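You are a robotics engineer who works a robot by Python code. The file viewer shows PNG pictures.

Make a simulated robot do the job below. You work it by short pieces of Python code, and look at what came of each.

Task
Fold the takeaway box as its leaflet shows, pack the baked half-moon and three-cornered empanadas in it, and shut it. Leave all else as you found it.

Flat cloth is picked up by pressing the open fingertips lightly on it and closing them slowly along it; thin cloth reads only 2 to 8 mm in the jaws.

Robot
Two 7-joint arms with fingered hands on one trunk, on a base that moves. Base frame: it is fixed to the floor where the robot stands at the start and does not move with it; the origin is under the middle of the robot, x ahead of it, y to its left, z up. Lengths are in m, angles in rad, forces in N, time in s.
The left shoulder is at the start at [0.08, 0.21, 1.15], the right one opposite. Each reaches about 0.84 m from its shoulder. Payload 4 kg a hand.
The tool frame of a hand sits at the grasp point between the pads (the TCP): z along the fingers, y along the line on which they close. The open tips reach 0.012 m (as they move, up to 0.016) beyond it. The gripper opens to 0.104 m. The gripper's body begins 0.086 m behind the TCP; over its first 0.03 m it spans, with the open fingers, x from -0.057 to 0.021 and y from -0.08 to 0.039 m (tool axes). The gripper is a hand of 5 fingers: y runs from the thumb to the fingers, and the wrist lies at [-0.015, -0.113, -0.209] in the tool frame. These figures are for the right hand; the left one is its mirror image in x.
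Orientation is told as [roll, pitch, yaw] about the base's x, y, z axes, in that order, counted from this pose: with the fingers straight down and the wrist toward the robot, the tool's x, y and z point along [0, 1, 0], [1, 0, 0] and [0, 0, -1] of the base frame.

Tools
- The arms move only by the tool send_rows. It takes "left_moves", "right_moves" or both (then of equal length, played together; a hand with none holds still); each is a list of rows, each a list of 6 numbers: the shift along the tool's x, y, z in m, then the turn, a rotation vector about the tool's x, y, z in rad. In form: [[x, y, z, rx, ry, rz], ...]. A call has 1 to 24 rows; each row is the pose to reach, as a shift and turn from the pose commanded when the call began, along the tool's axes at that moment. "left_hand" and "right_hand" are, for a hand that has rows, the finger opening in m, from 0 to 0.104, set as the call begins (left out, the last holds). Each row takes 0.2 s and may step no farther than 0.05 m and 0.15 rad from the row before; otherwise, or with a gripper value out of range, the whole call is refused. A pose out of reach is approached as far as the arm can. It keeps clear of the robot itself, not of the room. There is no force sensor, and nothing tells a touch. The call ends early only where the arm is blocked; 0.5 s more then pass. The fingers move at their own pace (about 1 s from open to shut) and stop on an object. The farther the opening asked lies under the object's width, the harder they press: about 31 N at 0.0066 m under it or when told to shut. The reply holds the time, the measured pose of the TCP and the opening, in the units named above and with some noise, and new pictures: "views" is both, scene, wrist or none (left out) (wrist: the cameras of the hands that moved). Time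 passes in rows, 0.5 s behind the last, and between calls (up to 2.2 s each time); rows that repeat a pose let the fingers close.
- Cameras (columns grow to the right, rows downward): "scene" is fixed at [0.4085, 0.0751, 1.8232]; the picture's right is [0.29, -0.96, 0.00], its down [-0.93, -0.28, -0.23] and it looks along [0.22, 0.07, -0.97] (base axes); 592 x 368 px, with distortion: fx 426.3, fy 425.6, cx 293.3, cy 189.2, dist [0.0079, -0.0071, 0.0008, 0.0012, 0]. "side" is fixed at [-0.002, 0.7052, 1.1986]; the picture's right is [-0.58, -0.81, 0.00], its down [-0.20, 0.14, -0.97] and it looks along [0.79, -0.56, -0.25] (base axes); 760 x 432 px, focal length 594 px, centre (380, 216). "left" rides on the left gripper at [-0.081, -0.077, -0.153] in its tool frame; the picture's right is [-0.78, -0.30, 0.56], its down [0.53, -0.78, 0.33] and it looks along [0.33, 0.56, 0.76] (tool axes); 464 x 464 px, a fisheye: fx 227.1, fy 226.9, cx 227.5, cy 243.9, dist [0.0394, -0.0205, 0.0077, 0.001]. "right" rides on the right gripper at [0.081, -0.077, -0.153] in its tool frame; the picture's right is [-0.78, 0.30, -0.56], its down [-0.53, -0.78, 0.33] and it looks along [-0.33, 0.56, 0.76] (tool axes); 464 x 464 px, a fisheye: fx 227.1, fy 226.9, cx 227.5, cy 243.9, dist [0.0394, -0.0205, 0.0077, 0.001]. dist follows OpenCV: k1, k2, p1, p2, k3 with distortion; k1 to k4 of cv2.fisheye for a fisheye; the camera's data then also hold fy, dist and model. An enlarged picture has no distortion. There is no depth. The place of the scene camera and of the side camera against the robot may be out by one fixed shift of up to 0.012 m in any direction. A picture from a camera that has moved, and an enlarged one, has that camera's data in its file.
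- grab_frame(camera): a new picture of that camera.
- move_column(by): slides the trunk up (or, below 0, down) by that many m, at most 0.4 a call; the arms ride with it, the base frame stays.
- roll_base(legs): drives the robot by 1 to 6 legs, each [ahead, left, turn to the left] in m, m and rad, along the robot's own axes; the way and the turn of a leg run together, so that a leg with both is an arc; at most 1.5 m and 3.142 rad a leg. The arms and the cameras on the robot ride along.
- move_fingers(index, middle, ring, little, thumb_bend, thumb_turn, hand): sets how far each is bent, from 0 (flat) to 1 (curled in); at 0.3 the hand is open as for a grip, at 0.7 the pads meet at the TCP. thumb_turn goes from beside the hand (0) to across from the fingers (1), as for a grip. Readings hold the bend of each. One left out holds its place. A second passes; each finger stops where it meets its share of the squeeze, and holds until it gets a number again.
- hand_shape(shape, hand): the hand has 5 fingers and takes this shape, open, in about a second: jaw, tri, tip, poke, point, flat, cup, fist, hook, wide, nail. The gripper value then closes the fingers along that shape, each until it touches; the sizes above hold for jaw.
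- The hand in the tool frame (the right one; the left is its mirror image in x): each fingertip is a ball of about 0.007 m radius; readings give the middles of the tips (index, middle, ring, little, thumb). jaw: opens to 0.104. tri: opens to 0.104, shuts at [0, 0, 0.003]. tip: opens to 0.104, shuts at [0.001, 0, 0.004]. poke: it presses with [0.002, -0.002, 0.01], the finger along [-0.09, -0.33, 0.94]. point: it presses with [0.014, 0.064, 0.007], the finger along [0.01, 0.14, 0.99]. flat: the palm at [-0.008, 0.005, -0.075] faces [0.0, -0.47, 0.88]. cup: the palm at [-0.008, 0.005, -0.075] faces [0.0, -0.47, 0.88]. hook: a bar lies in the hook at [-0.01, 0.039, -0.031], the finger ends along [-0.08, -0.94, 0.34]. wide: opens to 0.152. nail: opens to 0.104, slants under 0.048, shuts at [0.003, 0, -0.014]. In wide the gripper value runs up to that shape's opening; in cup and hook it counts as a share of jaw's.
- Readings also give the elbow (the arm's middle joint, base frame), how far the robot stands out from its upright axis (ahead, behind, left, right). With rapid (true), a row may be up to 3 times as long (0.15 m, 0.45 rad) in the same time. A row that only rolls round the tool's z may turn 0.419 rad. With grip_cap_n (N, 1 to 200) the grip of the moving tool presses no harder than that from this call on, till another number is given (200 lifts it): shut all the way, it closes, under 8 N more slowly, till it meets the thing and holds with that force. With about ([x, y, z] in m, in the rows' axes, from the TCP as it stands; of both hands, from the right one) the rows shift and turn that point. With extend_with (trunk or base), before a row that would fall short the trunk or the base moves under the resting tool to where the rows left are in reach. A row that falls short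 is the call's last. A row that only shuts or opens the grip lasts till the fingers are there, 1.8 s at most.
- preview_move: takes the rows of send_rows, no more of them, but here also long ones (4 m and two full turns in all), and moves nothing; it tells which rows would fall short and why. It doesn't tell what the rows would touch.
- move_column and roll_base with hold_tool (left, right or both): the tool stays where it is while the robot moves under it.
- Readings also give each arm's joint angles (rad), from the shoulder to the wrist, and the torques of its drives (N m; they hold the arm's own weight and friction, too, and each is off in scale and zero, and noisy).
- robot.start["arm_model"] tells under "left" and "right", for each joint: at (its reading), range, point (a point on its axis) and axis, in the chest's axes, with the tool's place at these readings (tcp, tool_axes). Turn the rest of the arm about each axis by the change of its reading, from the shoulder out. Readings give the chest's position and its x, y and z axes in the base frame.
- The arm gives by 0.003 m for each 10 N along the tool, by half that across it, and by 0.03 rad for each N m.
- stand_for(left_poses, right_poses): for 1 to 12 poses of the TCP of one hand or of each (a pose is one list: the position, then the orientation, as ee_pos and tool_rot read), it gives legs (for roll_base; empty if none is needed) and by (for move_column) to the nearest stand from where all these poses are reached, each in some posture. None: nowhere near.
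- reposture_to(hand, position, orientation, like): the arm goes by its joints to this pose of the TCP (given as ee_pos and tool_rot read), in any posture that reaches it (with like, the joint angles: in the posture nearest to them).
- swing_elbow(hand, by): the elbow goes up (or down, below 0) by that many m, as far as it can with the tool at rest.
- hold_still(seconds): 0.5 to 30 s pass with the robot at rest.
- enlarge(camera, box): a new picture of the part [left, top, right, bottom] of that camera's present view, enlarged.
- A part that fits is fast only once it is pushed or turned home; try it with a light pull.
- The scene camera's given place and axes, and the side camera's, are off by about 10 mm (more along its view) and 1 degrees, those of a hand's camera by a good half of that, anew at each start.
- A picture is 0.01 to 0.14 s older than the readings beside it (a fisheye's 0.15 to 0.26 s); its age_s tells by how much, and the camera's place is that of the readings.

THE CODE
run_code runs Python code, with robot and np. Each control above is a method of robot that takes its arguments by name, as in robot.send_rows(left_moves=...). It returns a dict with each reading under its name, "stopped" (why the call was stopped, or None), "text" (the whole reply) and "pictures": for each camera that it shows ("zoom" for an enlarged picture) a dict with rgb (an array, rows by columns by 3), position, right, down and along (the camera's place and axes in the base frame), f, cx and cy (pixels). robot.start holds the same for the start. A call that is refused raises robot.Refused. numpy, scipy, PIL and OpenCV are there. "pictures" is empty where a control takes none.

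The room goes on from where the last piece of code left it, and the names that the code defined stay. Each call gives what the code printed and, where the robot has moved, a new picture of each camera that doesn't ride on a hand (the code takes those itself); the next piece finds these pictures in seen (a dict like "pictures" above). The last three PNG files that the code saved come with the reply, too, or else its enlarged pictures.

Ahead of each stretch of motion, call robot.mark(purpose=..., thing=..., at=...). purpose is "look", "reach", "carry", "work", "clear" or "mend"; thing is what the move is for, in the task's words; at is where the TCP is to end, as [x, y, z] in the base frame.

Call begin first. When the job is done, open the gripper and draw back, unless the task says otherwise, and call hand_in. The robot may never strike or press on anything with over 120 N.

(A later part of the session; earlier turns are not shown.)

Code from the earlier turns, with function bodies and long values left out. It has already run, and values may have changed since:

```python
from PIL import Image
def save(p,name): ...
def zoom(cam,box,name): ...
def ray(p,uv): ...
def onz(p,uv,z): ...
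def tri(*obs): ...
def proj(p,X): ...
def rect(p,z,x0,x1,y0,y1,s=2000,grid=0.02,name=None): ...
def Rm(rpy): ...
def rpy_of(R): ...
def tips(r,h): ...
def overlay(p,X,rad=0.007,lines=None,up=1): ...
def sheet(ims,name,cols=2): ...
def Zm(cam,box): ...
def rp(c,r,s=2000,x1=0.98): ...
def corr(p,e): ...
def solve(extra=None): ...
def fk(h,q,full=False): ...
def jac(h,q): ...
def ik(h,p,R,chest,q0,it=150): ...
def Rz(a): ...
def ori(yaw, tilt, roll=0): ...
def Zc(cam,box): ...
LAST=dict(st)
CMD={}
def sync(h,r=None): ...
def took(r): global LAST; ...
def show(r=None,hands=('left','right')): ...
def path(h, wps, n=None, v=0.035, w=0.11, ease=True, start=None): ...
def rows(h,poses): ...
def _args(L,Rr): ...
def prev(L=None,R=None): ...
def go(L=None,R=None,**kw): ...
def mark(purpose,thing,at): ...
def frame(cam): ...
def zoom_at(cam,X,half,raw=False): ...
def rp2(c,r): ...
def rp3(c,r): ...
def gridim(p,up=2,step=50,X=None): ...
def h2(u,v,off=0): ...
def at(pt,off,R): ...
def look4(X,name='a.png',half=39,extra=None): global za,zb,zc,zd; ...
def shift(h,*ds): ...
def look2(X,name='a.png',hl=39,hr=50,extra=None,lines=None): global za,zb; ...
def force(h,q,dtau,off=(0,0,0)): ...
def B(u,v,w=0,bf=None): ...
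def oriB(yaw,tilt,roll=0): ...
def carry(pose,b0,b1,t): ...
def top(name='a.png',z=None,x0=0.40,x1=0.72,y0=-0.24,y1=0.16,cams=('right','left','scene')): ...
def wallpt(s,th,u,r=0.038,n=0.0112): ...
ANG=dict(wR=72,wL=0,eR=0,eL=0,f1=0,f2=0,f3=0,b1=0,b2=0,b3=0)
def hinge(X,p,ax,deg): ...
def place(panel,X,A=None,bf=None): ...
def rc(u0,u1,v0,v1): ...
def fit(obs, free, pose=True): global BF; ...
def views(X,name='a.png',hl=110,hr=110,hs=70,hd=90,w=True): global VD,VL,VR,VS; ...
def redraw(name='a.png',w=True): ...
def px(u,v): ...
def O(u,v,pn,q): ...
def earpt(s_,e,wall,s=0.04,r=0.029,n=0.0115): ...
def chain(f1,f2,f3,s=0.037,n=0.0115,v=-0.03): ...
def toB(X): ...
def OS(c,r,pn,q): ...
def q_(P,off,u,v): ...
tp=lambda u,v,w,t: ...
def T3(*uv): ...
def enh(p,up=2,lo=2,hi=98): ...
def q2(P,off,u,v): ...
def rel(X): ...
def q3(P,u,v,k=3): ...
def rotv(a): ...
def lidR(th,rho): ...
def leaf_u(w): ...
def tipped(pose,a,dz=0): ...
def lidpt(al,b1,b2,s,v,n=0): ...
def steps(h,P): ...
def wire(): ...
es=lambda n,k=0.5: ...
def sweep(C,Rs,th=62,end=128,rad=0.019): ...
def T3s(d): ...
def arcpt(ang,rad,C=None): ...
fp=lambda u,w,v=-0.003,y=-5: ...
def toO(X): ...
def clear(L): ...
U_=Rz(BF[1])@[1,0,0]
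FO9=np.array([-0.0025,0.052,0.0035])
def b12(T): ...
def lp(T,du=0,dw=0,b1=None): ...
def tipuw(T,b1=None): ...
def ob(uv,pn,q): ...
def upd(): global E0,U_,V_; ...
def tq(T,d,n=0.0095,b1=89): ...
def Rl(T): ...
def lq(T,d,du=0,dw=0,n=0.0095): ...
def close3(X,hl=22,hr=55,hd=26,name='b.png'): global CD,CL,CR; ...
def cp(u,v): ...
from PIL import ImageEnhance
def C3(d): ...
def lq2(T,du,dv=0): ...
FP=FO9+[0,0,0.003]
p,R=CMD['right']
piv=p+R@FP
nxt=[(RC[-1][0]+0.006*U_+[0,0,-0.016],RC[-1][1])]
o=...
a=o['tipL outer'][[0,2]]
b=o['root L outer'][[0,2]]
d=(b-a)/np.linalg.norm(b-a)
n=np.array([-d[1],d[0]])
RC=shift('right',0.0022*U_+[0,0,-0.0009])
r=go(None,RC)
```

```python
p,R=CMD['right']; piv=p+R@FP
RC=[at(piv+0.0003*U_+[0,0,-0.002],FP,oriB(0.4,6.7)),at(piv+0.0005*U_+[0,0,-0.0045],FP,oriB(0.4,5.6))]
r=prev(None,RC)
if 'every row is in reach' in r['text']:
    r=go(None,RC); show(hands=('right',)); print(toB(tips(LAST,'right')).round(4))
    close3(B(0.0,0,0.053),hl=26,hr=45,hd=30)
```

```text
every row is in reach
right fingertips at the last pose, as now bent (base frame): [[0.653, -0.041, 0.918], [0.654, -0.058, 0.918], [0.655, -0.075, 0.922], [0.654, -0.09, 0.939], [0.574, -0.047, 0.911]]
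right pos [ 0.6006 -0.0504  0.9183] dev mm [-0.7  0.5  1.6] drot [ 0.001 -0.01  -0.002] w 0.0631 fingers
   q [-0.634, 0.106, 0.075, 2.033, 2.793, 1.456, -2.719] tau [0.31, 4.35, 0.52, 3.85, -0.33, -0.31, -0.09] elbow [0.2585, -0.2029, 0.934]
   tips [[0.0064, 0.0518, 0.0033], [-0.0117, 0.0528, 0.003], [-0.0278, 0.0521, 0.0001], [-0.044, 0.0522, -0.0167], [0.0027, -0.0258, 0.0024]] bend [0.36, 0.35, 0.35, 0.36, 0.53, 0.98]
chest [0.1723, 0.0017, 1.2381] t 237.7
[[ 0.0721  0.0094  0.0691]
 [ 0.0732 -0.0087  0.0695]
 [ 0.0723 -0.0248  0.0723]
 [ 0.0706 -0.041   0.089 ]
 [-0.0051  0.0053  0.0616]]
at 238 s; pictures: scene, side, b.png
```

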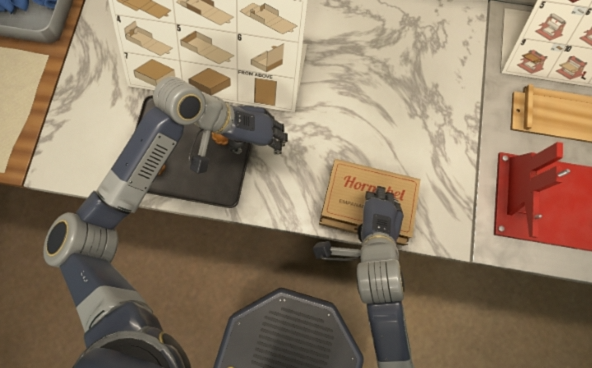

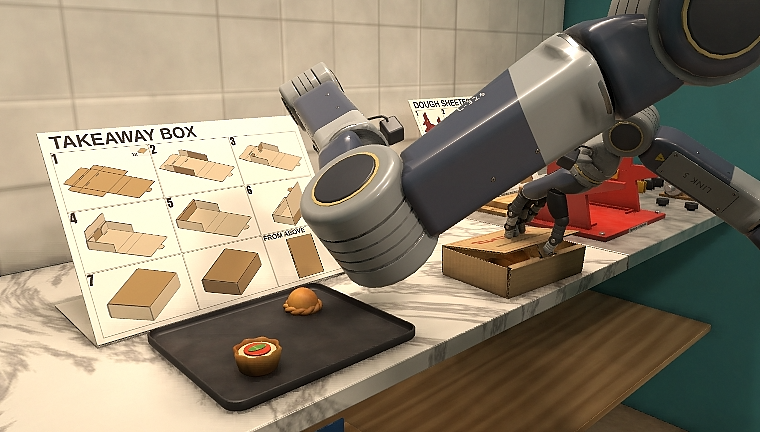

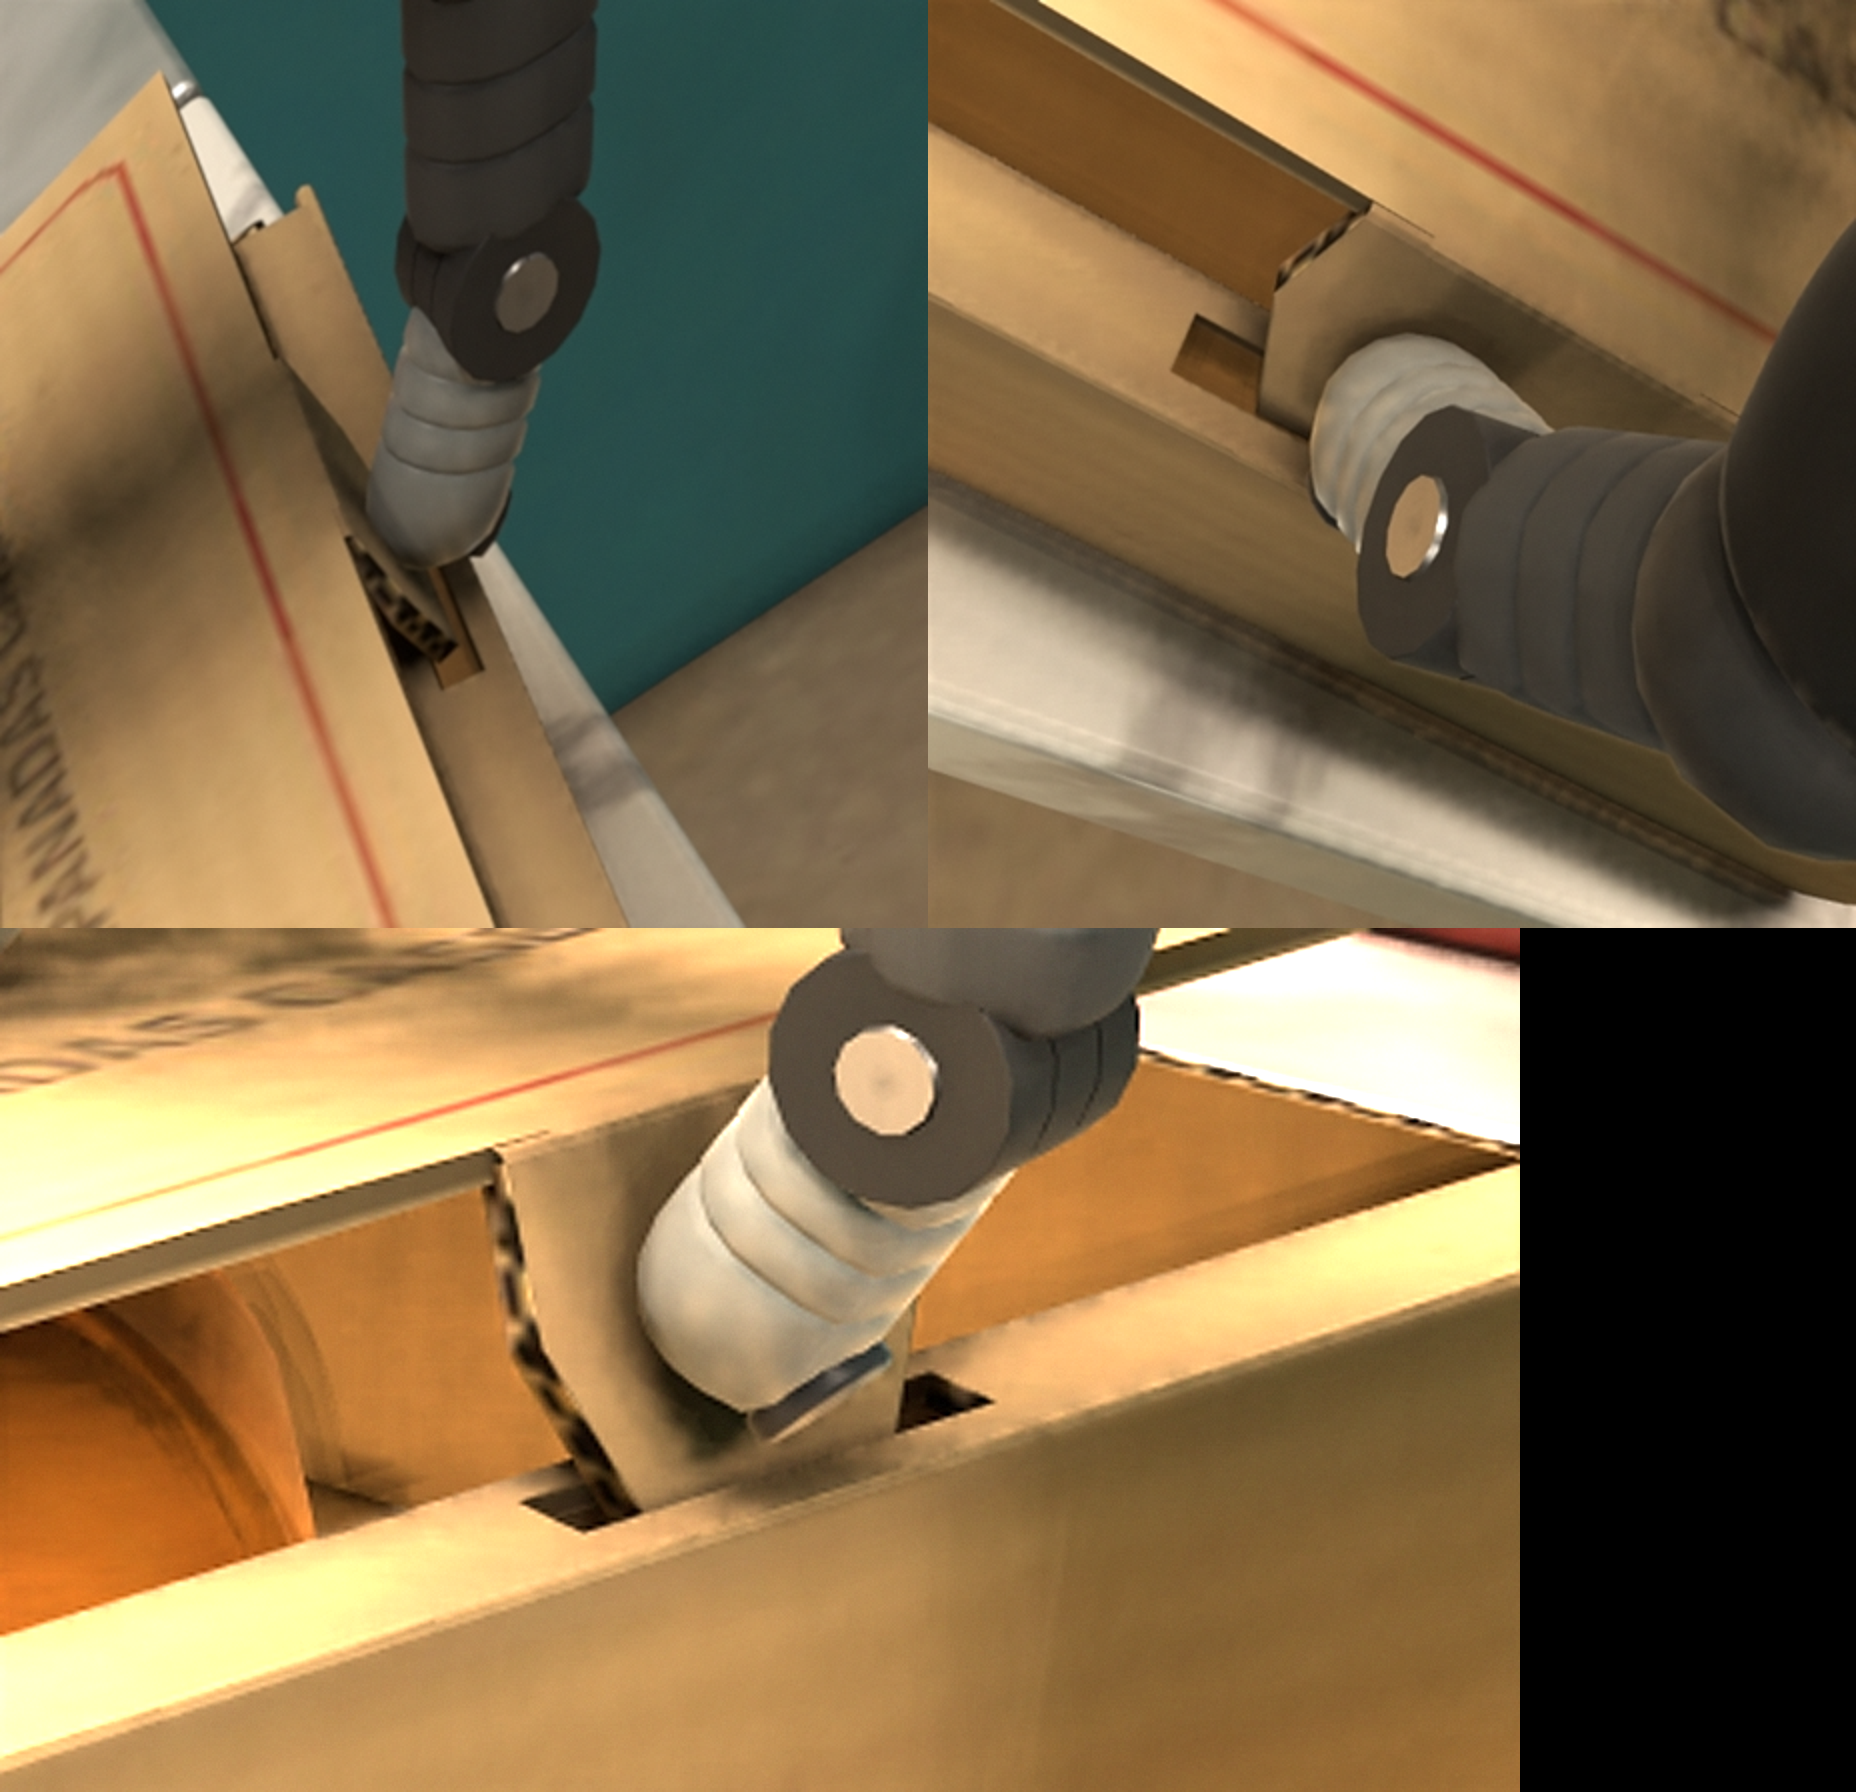

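```python
p,R=CMD['right']; piv=p+R@FP; print(toB(piv))
RC=[at(piv+du*U_+[0,0,dz],FP,oriB(0.4,t)) for du,dz,t in ((0,-0.001,5.6),(-0.0005,-0.0025,6.5),(-0.0015,-0.005,8.5),(-0.0025,-0.008,10.5),(-0.003,-0.0105,12),(-0.003,-0.0125,12))]
print(steps('right',RC)); r=prev(None,RC)
if 'every row is in reach' in r['text']:
    mark('work','takeaway box lid',RC[-1][0])
    r=go(None,RC,right_hand=0.09); show(hands=('right',)); print(toB(tips(LAST,'right')).round(4))
    close3(B(0.0,0,0.05),hl=30,hr=55,hd=40)
    ANG['b1'],ANG['b2']=90,90
    views(B(0.06,0,0.03),hl=70,hr=130,hs=70,hd=80,w=False)
```

```text
[0.0734 0.     0.0638]
(np.float64(0.005), 0.035)
every row is in reach
right fingertips at the last pose, as now bent (base frame): [[0.65, -0.041, 0.906], [0.651, -0.058, 0.907], [0.651, -0.075, 0.909], [0.648, -0.09, 0.926], [0.573, -0.048, 0.891]]
right pos [ 0.6001 -0.0498  0.9055] dev mm [1.6 1.3 7.2] drot [ 0.002 -0.035  0.   ] w 0.097 jaw
   q [-0.661, -0.04, 0.042, 2.04, 2.684, 1.23, -2.595] tau [-0.44, -0.13, -0.02, 0.03, 0.52, 1.37, -0.14] elbow [0.2245, -0.2294, 0.9367]
   tips [[0.0066, 0.0575, 0.0029], [-0.011, 0.0619, 0.0034], [-0.0274, 0.0543, 0.0004], [-0.0425, 0.0545, -0.0175], [-0.0003, -0.0529, 0.0029]] bend [0.3, 0.28, 0.34, 0.34, 0.35, 0.98]
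chest [0.1705, 0.0008, 1.2376] t 239.4
[[ 0.0763  0.0103  0.0651]
 [ 0.0808 -0.0072  0.0657]
 [ 0.0728 -0.0237  0.0667]
 [ 0.0688 -0.0388  0.0841]
 [-0.0308  0.0027  0.0384]]
at 243 s; pictures: scene, side, b.png, a.png
```

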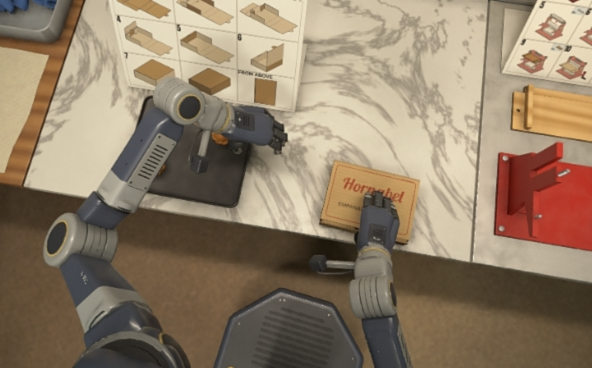

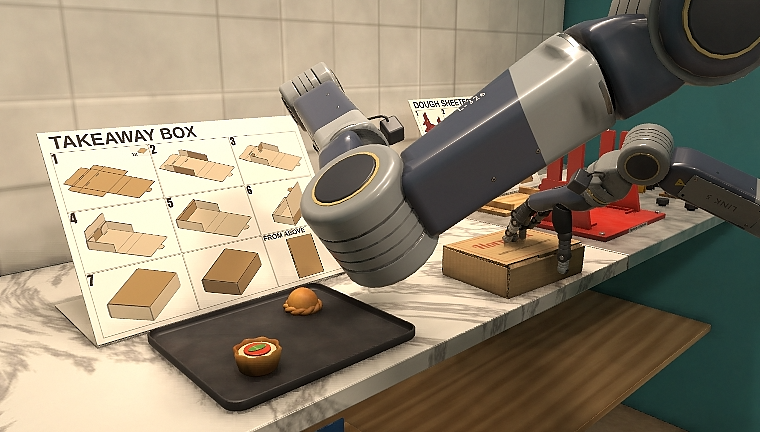

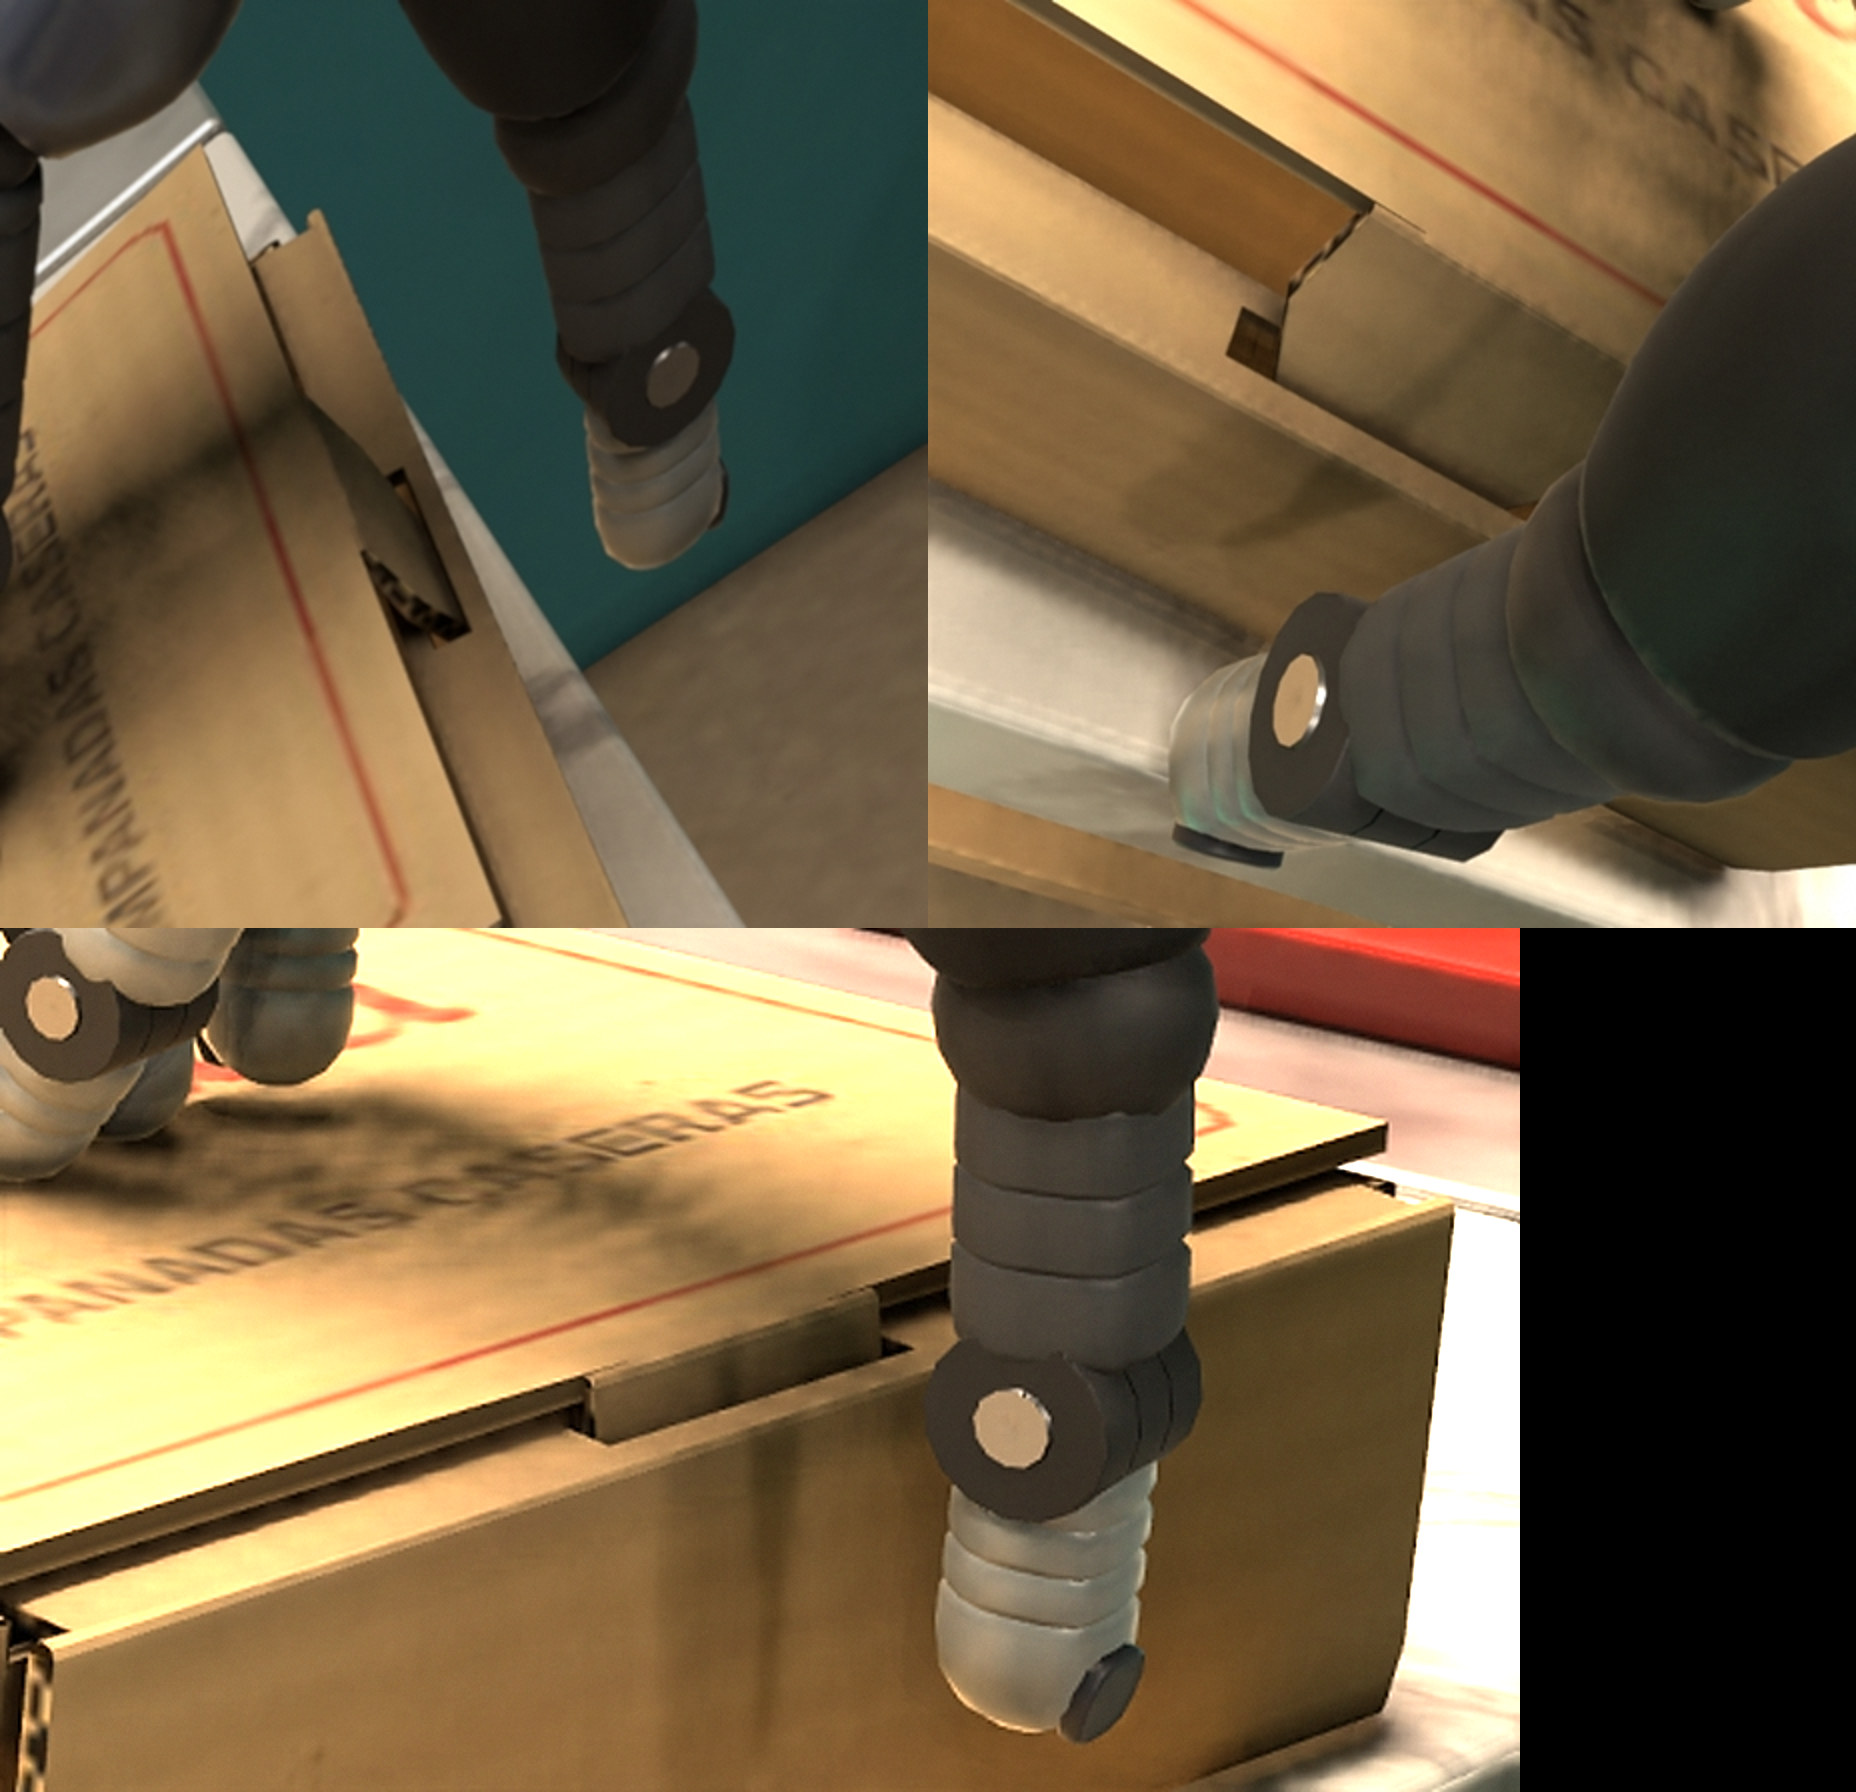

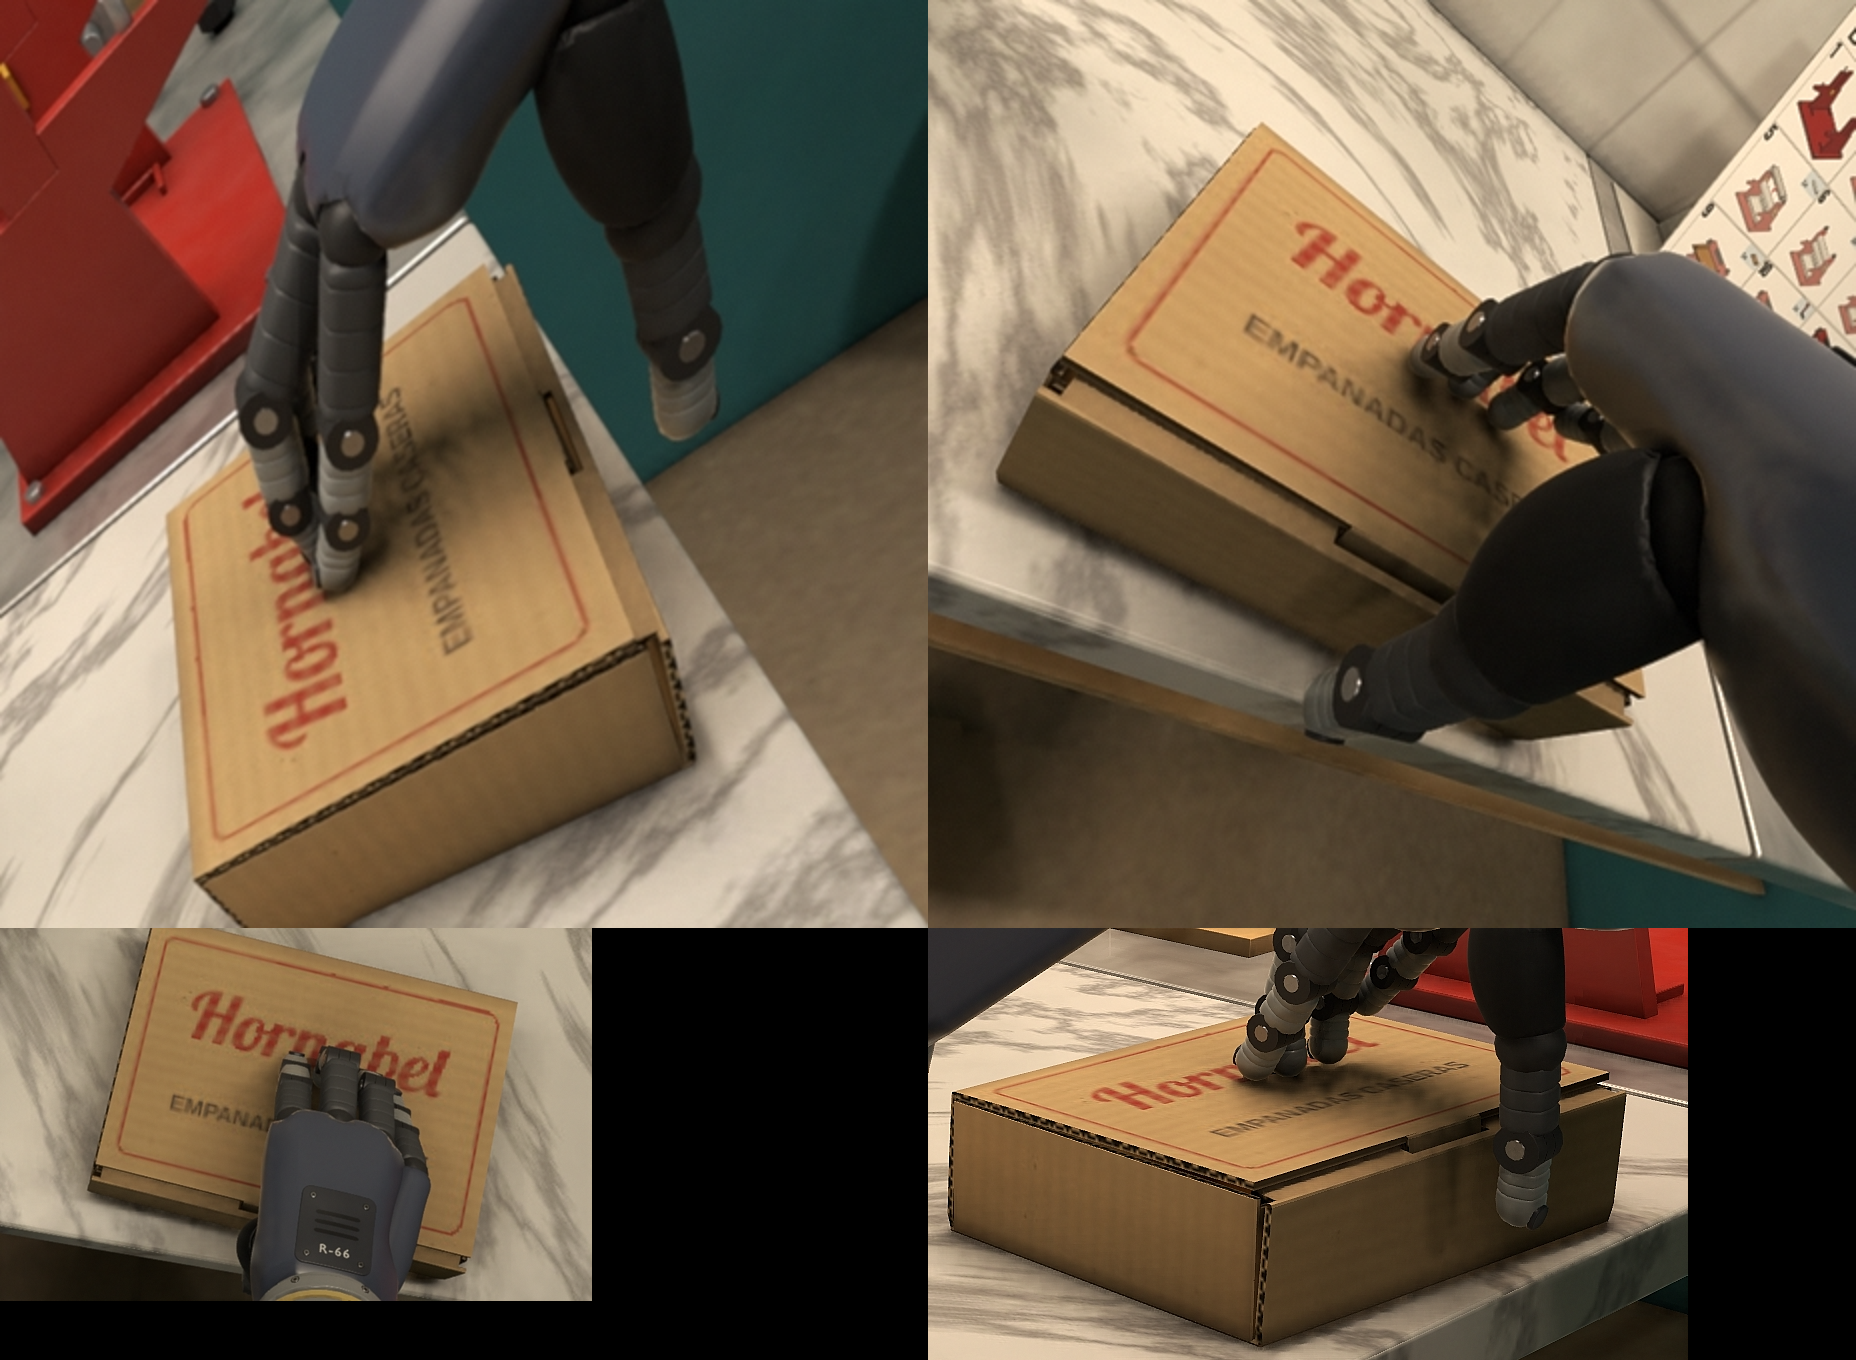

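```python
close3(B(0.0,0.02,0.05),hl=34,hr=70,hd=40)
a=zoom_at('side',B(0.07,0.098,0.03),42); b=zoom_at('left',B(0.07,0.098,0.03),50)
S=Image.new('RGB',(1520,864+928)); S.paste(ImageEnhance.Brightness(overlay(a,None,up=2)).enhance(1.4),(0,0)); S.paste(overlay(b,None,up=2),(0,864)); S.save('a.png')
print(LAST['text'][-900:])
```

```text
torques: [-0.49, 10.42, 3.86, 3.19, 0.74, 0.58, -0.09]
left_elbow: [0.3828, 0.431, 1.0815]
right_ee_pos: [0.6001, -0.0498, 0.9055]
right_tool_rot: [0.0, -0.244, 0.056]
right_width: 0.097
right_shape: jaw
right_bend: [0.3, 0.28, 0.34, 0.34, 0.35, 0.98]
right_fingertips: [[0.0066, 0.0575, 0.0029], [-0.011, 0.0619, 0.0034], [-0.0274, 0.0543, 0.0004], [-0.0425, 0.0545, -0.0175], [-0.0003, -0.0529, 0.0029]]
right_joint angles: [-0.661, -0.04, 0.042, 2.04, 2.684, 1.23, -2.595]
right_joint torques: [-0.44, -0.13, -0.02, 0.03, 0.52, 1.37, -0.14]
right_elbow: [0.2245, -0.2294, 0.9367]
right joints allow a turn about the tool's z of: [5.585, 0.0]
trunk travel left (down, up): [-0.612, 0.228]
robot x, y, heading: [0.1672, 0.0004, 0.001]
stands out: [0.572, 0.27, 0.503, 0.3]
chest position: [0.1705, 0.0008, 1.2376]
chest axes: [[1.0, 0.0023, -0.0006], [-0.0023, 1.0, -0.0009], [0.0006, 0.0009, 1.0]]
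at 243 s; pictures: b.png, a.png
```

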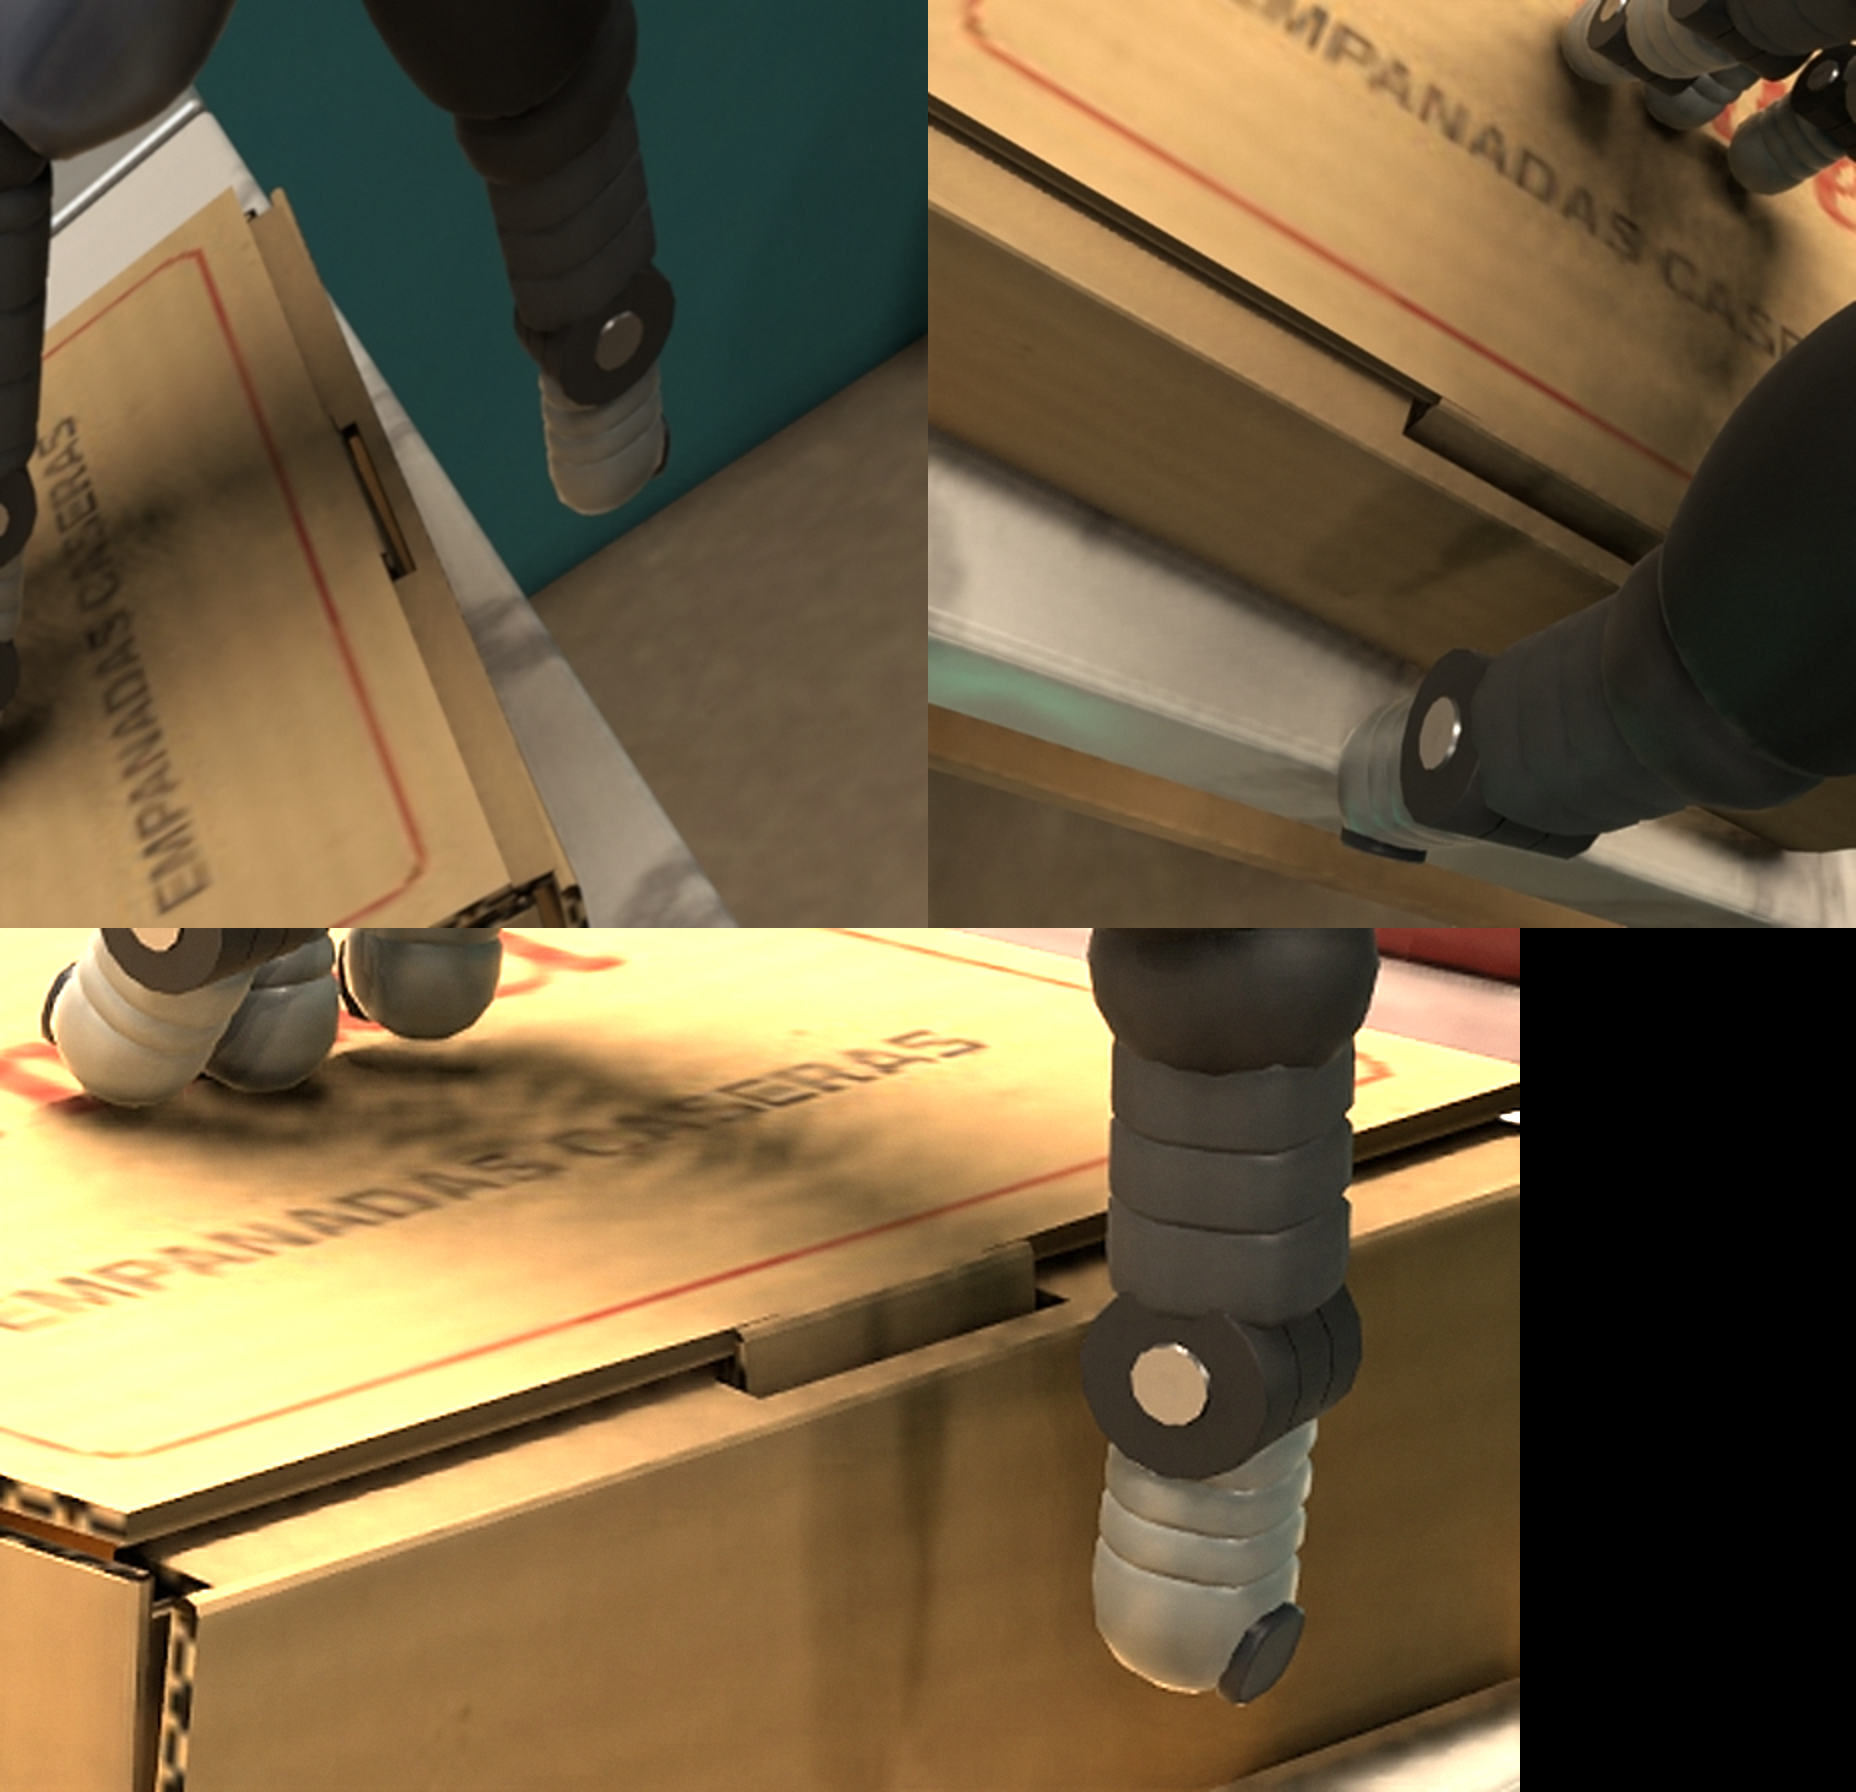

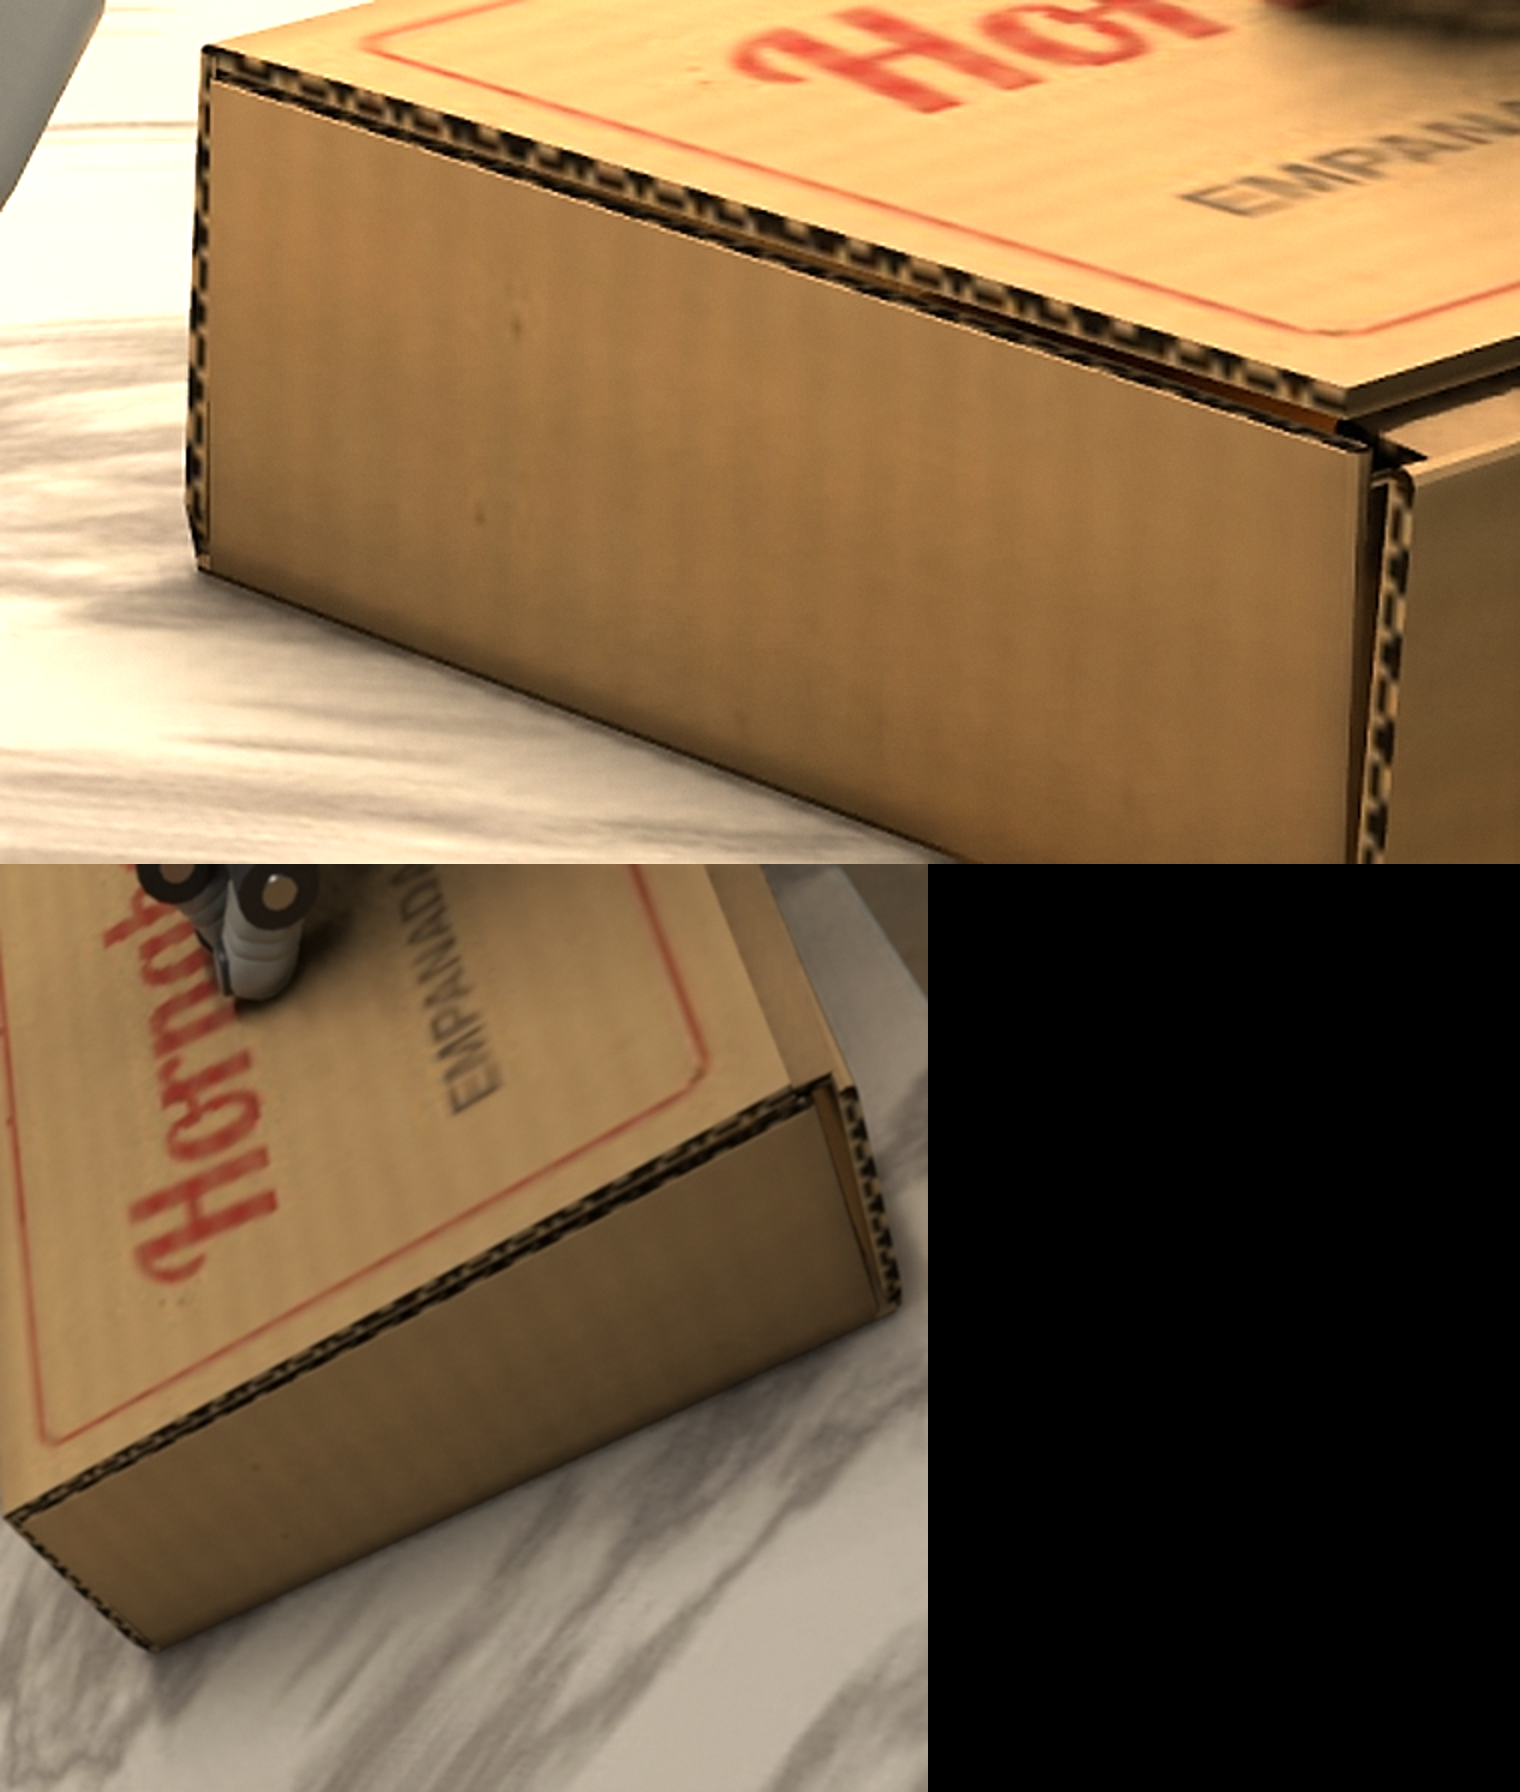

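```python
RC=shift('right',[0,0,-0.002],[0,0,-0.0035])
r=go(None,RC); show(hands=('right',)); print(toB(tips(LAST,'right')).round(4))
def gapview(name='a.png'):
    a=zoom_at('side',B(0.07,0.098,0.03),42); b=zoom_at('side',B(0.0,0.01,0.045),44)
    S=Image.new('RGB',(1520,1728)); S.paste(ImageEnhance.Brightness(overlay(a,None,up=2)).enhance(1.4),(0,0)); S.paste(ImageEnhance.Brightness(overlay(b,None,up=2)).enhance(1.4),(0,864)); S.save(name)
gapview()
```

```text
right pos [ 0.5979 -0.0491  0.9024] dev mm [-0.6  2.   7.6] drot [-0.    -0.027 -0.001] w 0.0933 jaw
   q [-0.661, -0.047, 0.042, 2.035, 2.686, 1.225, -2.592] tau [0.13, 0.04, 0.34, 1.33, 0.19, 0.83, -0.11] elbow [0.2217, -0.2322, 0.9421]
   tips [[0.0066, 0.0541, 0.0036], [-0.0103, 0.0583, 0.0027], [-0.0275, 0.0528, 0.0013], [-0.0421, 0.0506, -0.0159], [-0.0003, -0.0529, 0.0029]] bend [0.35, 0.31, 0.35, 0.36, 0.34, 0.98]
chest [0.1708, 0.0008, 1.2375] t 243.8
[[ 0.0711  0.0111  0.06  ]
 [ 0.0751 -0.0058  0.0619]
 [ 0.0695 -0.023   0.062 ]
 [ 0.0634 -0.0376  0.0783]
 [-0.0331  0.0035  0.0357]]
at 244 s; pictures: scene, side, a.png
```

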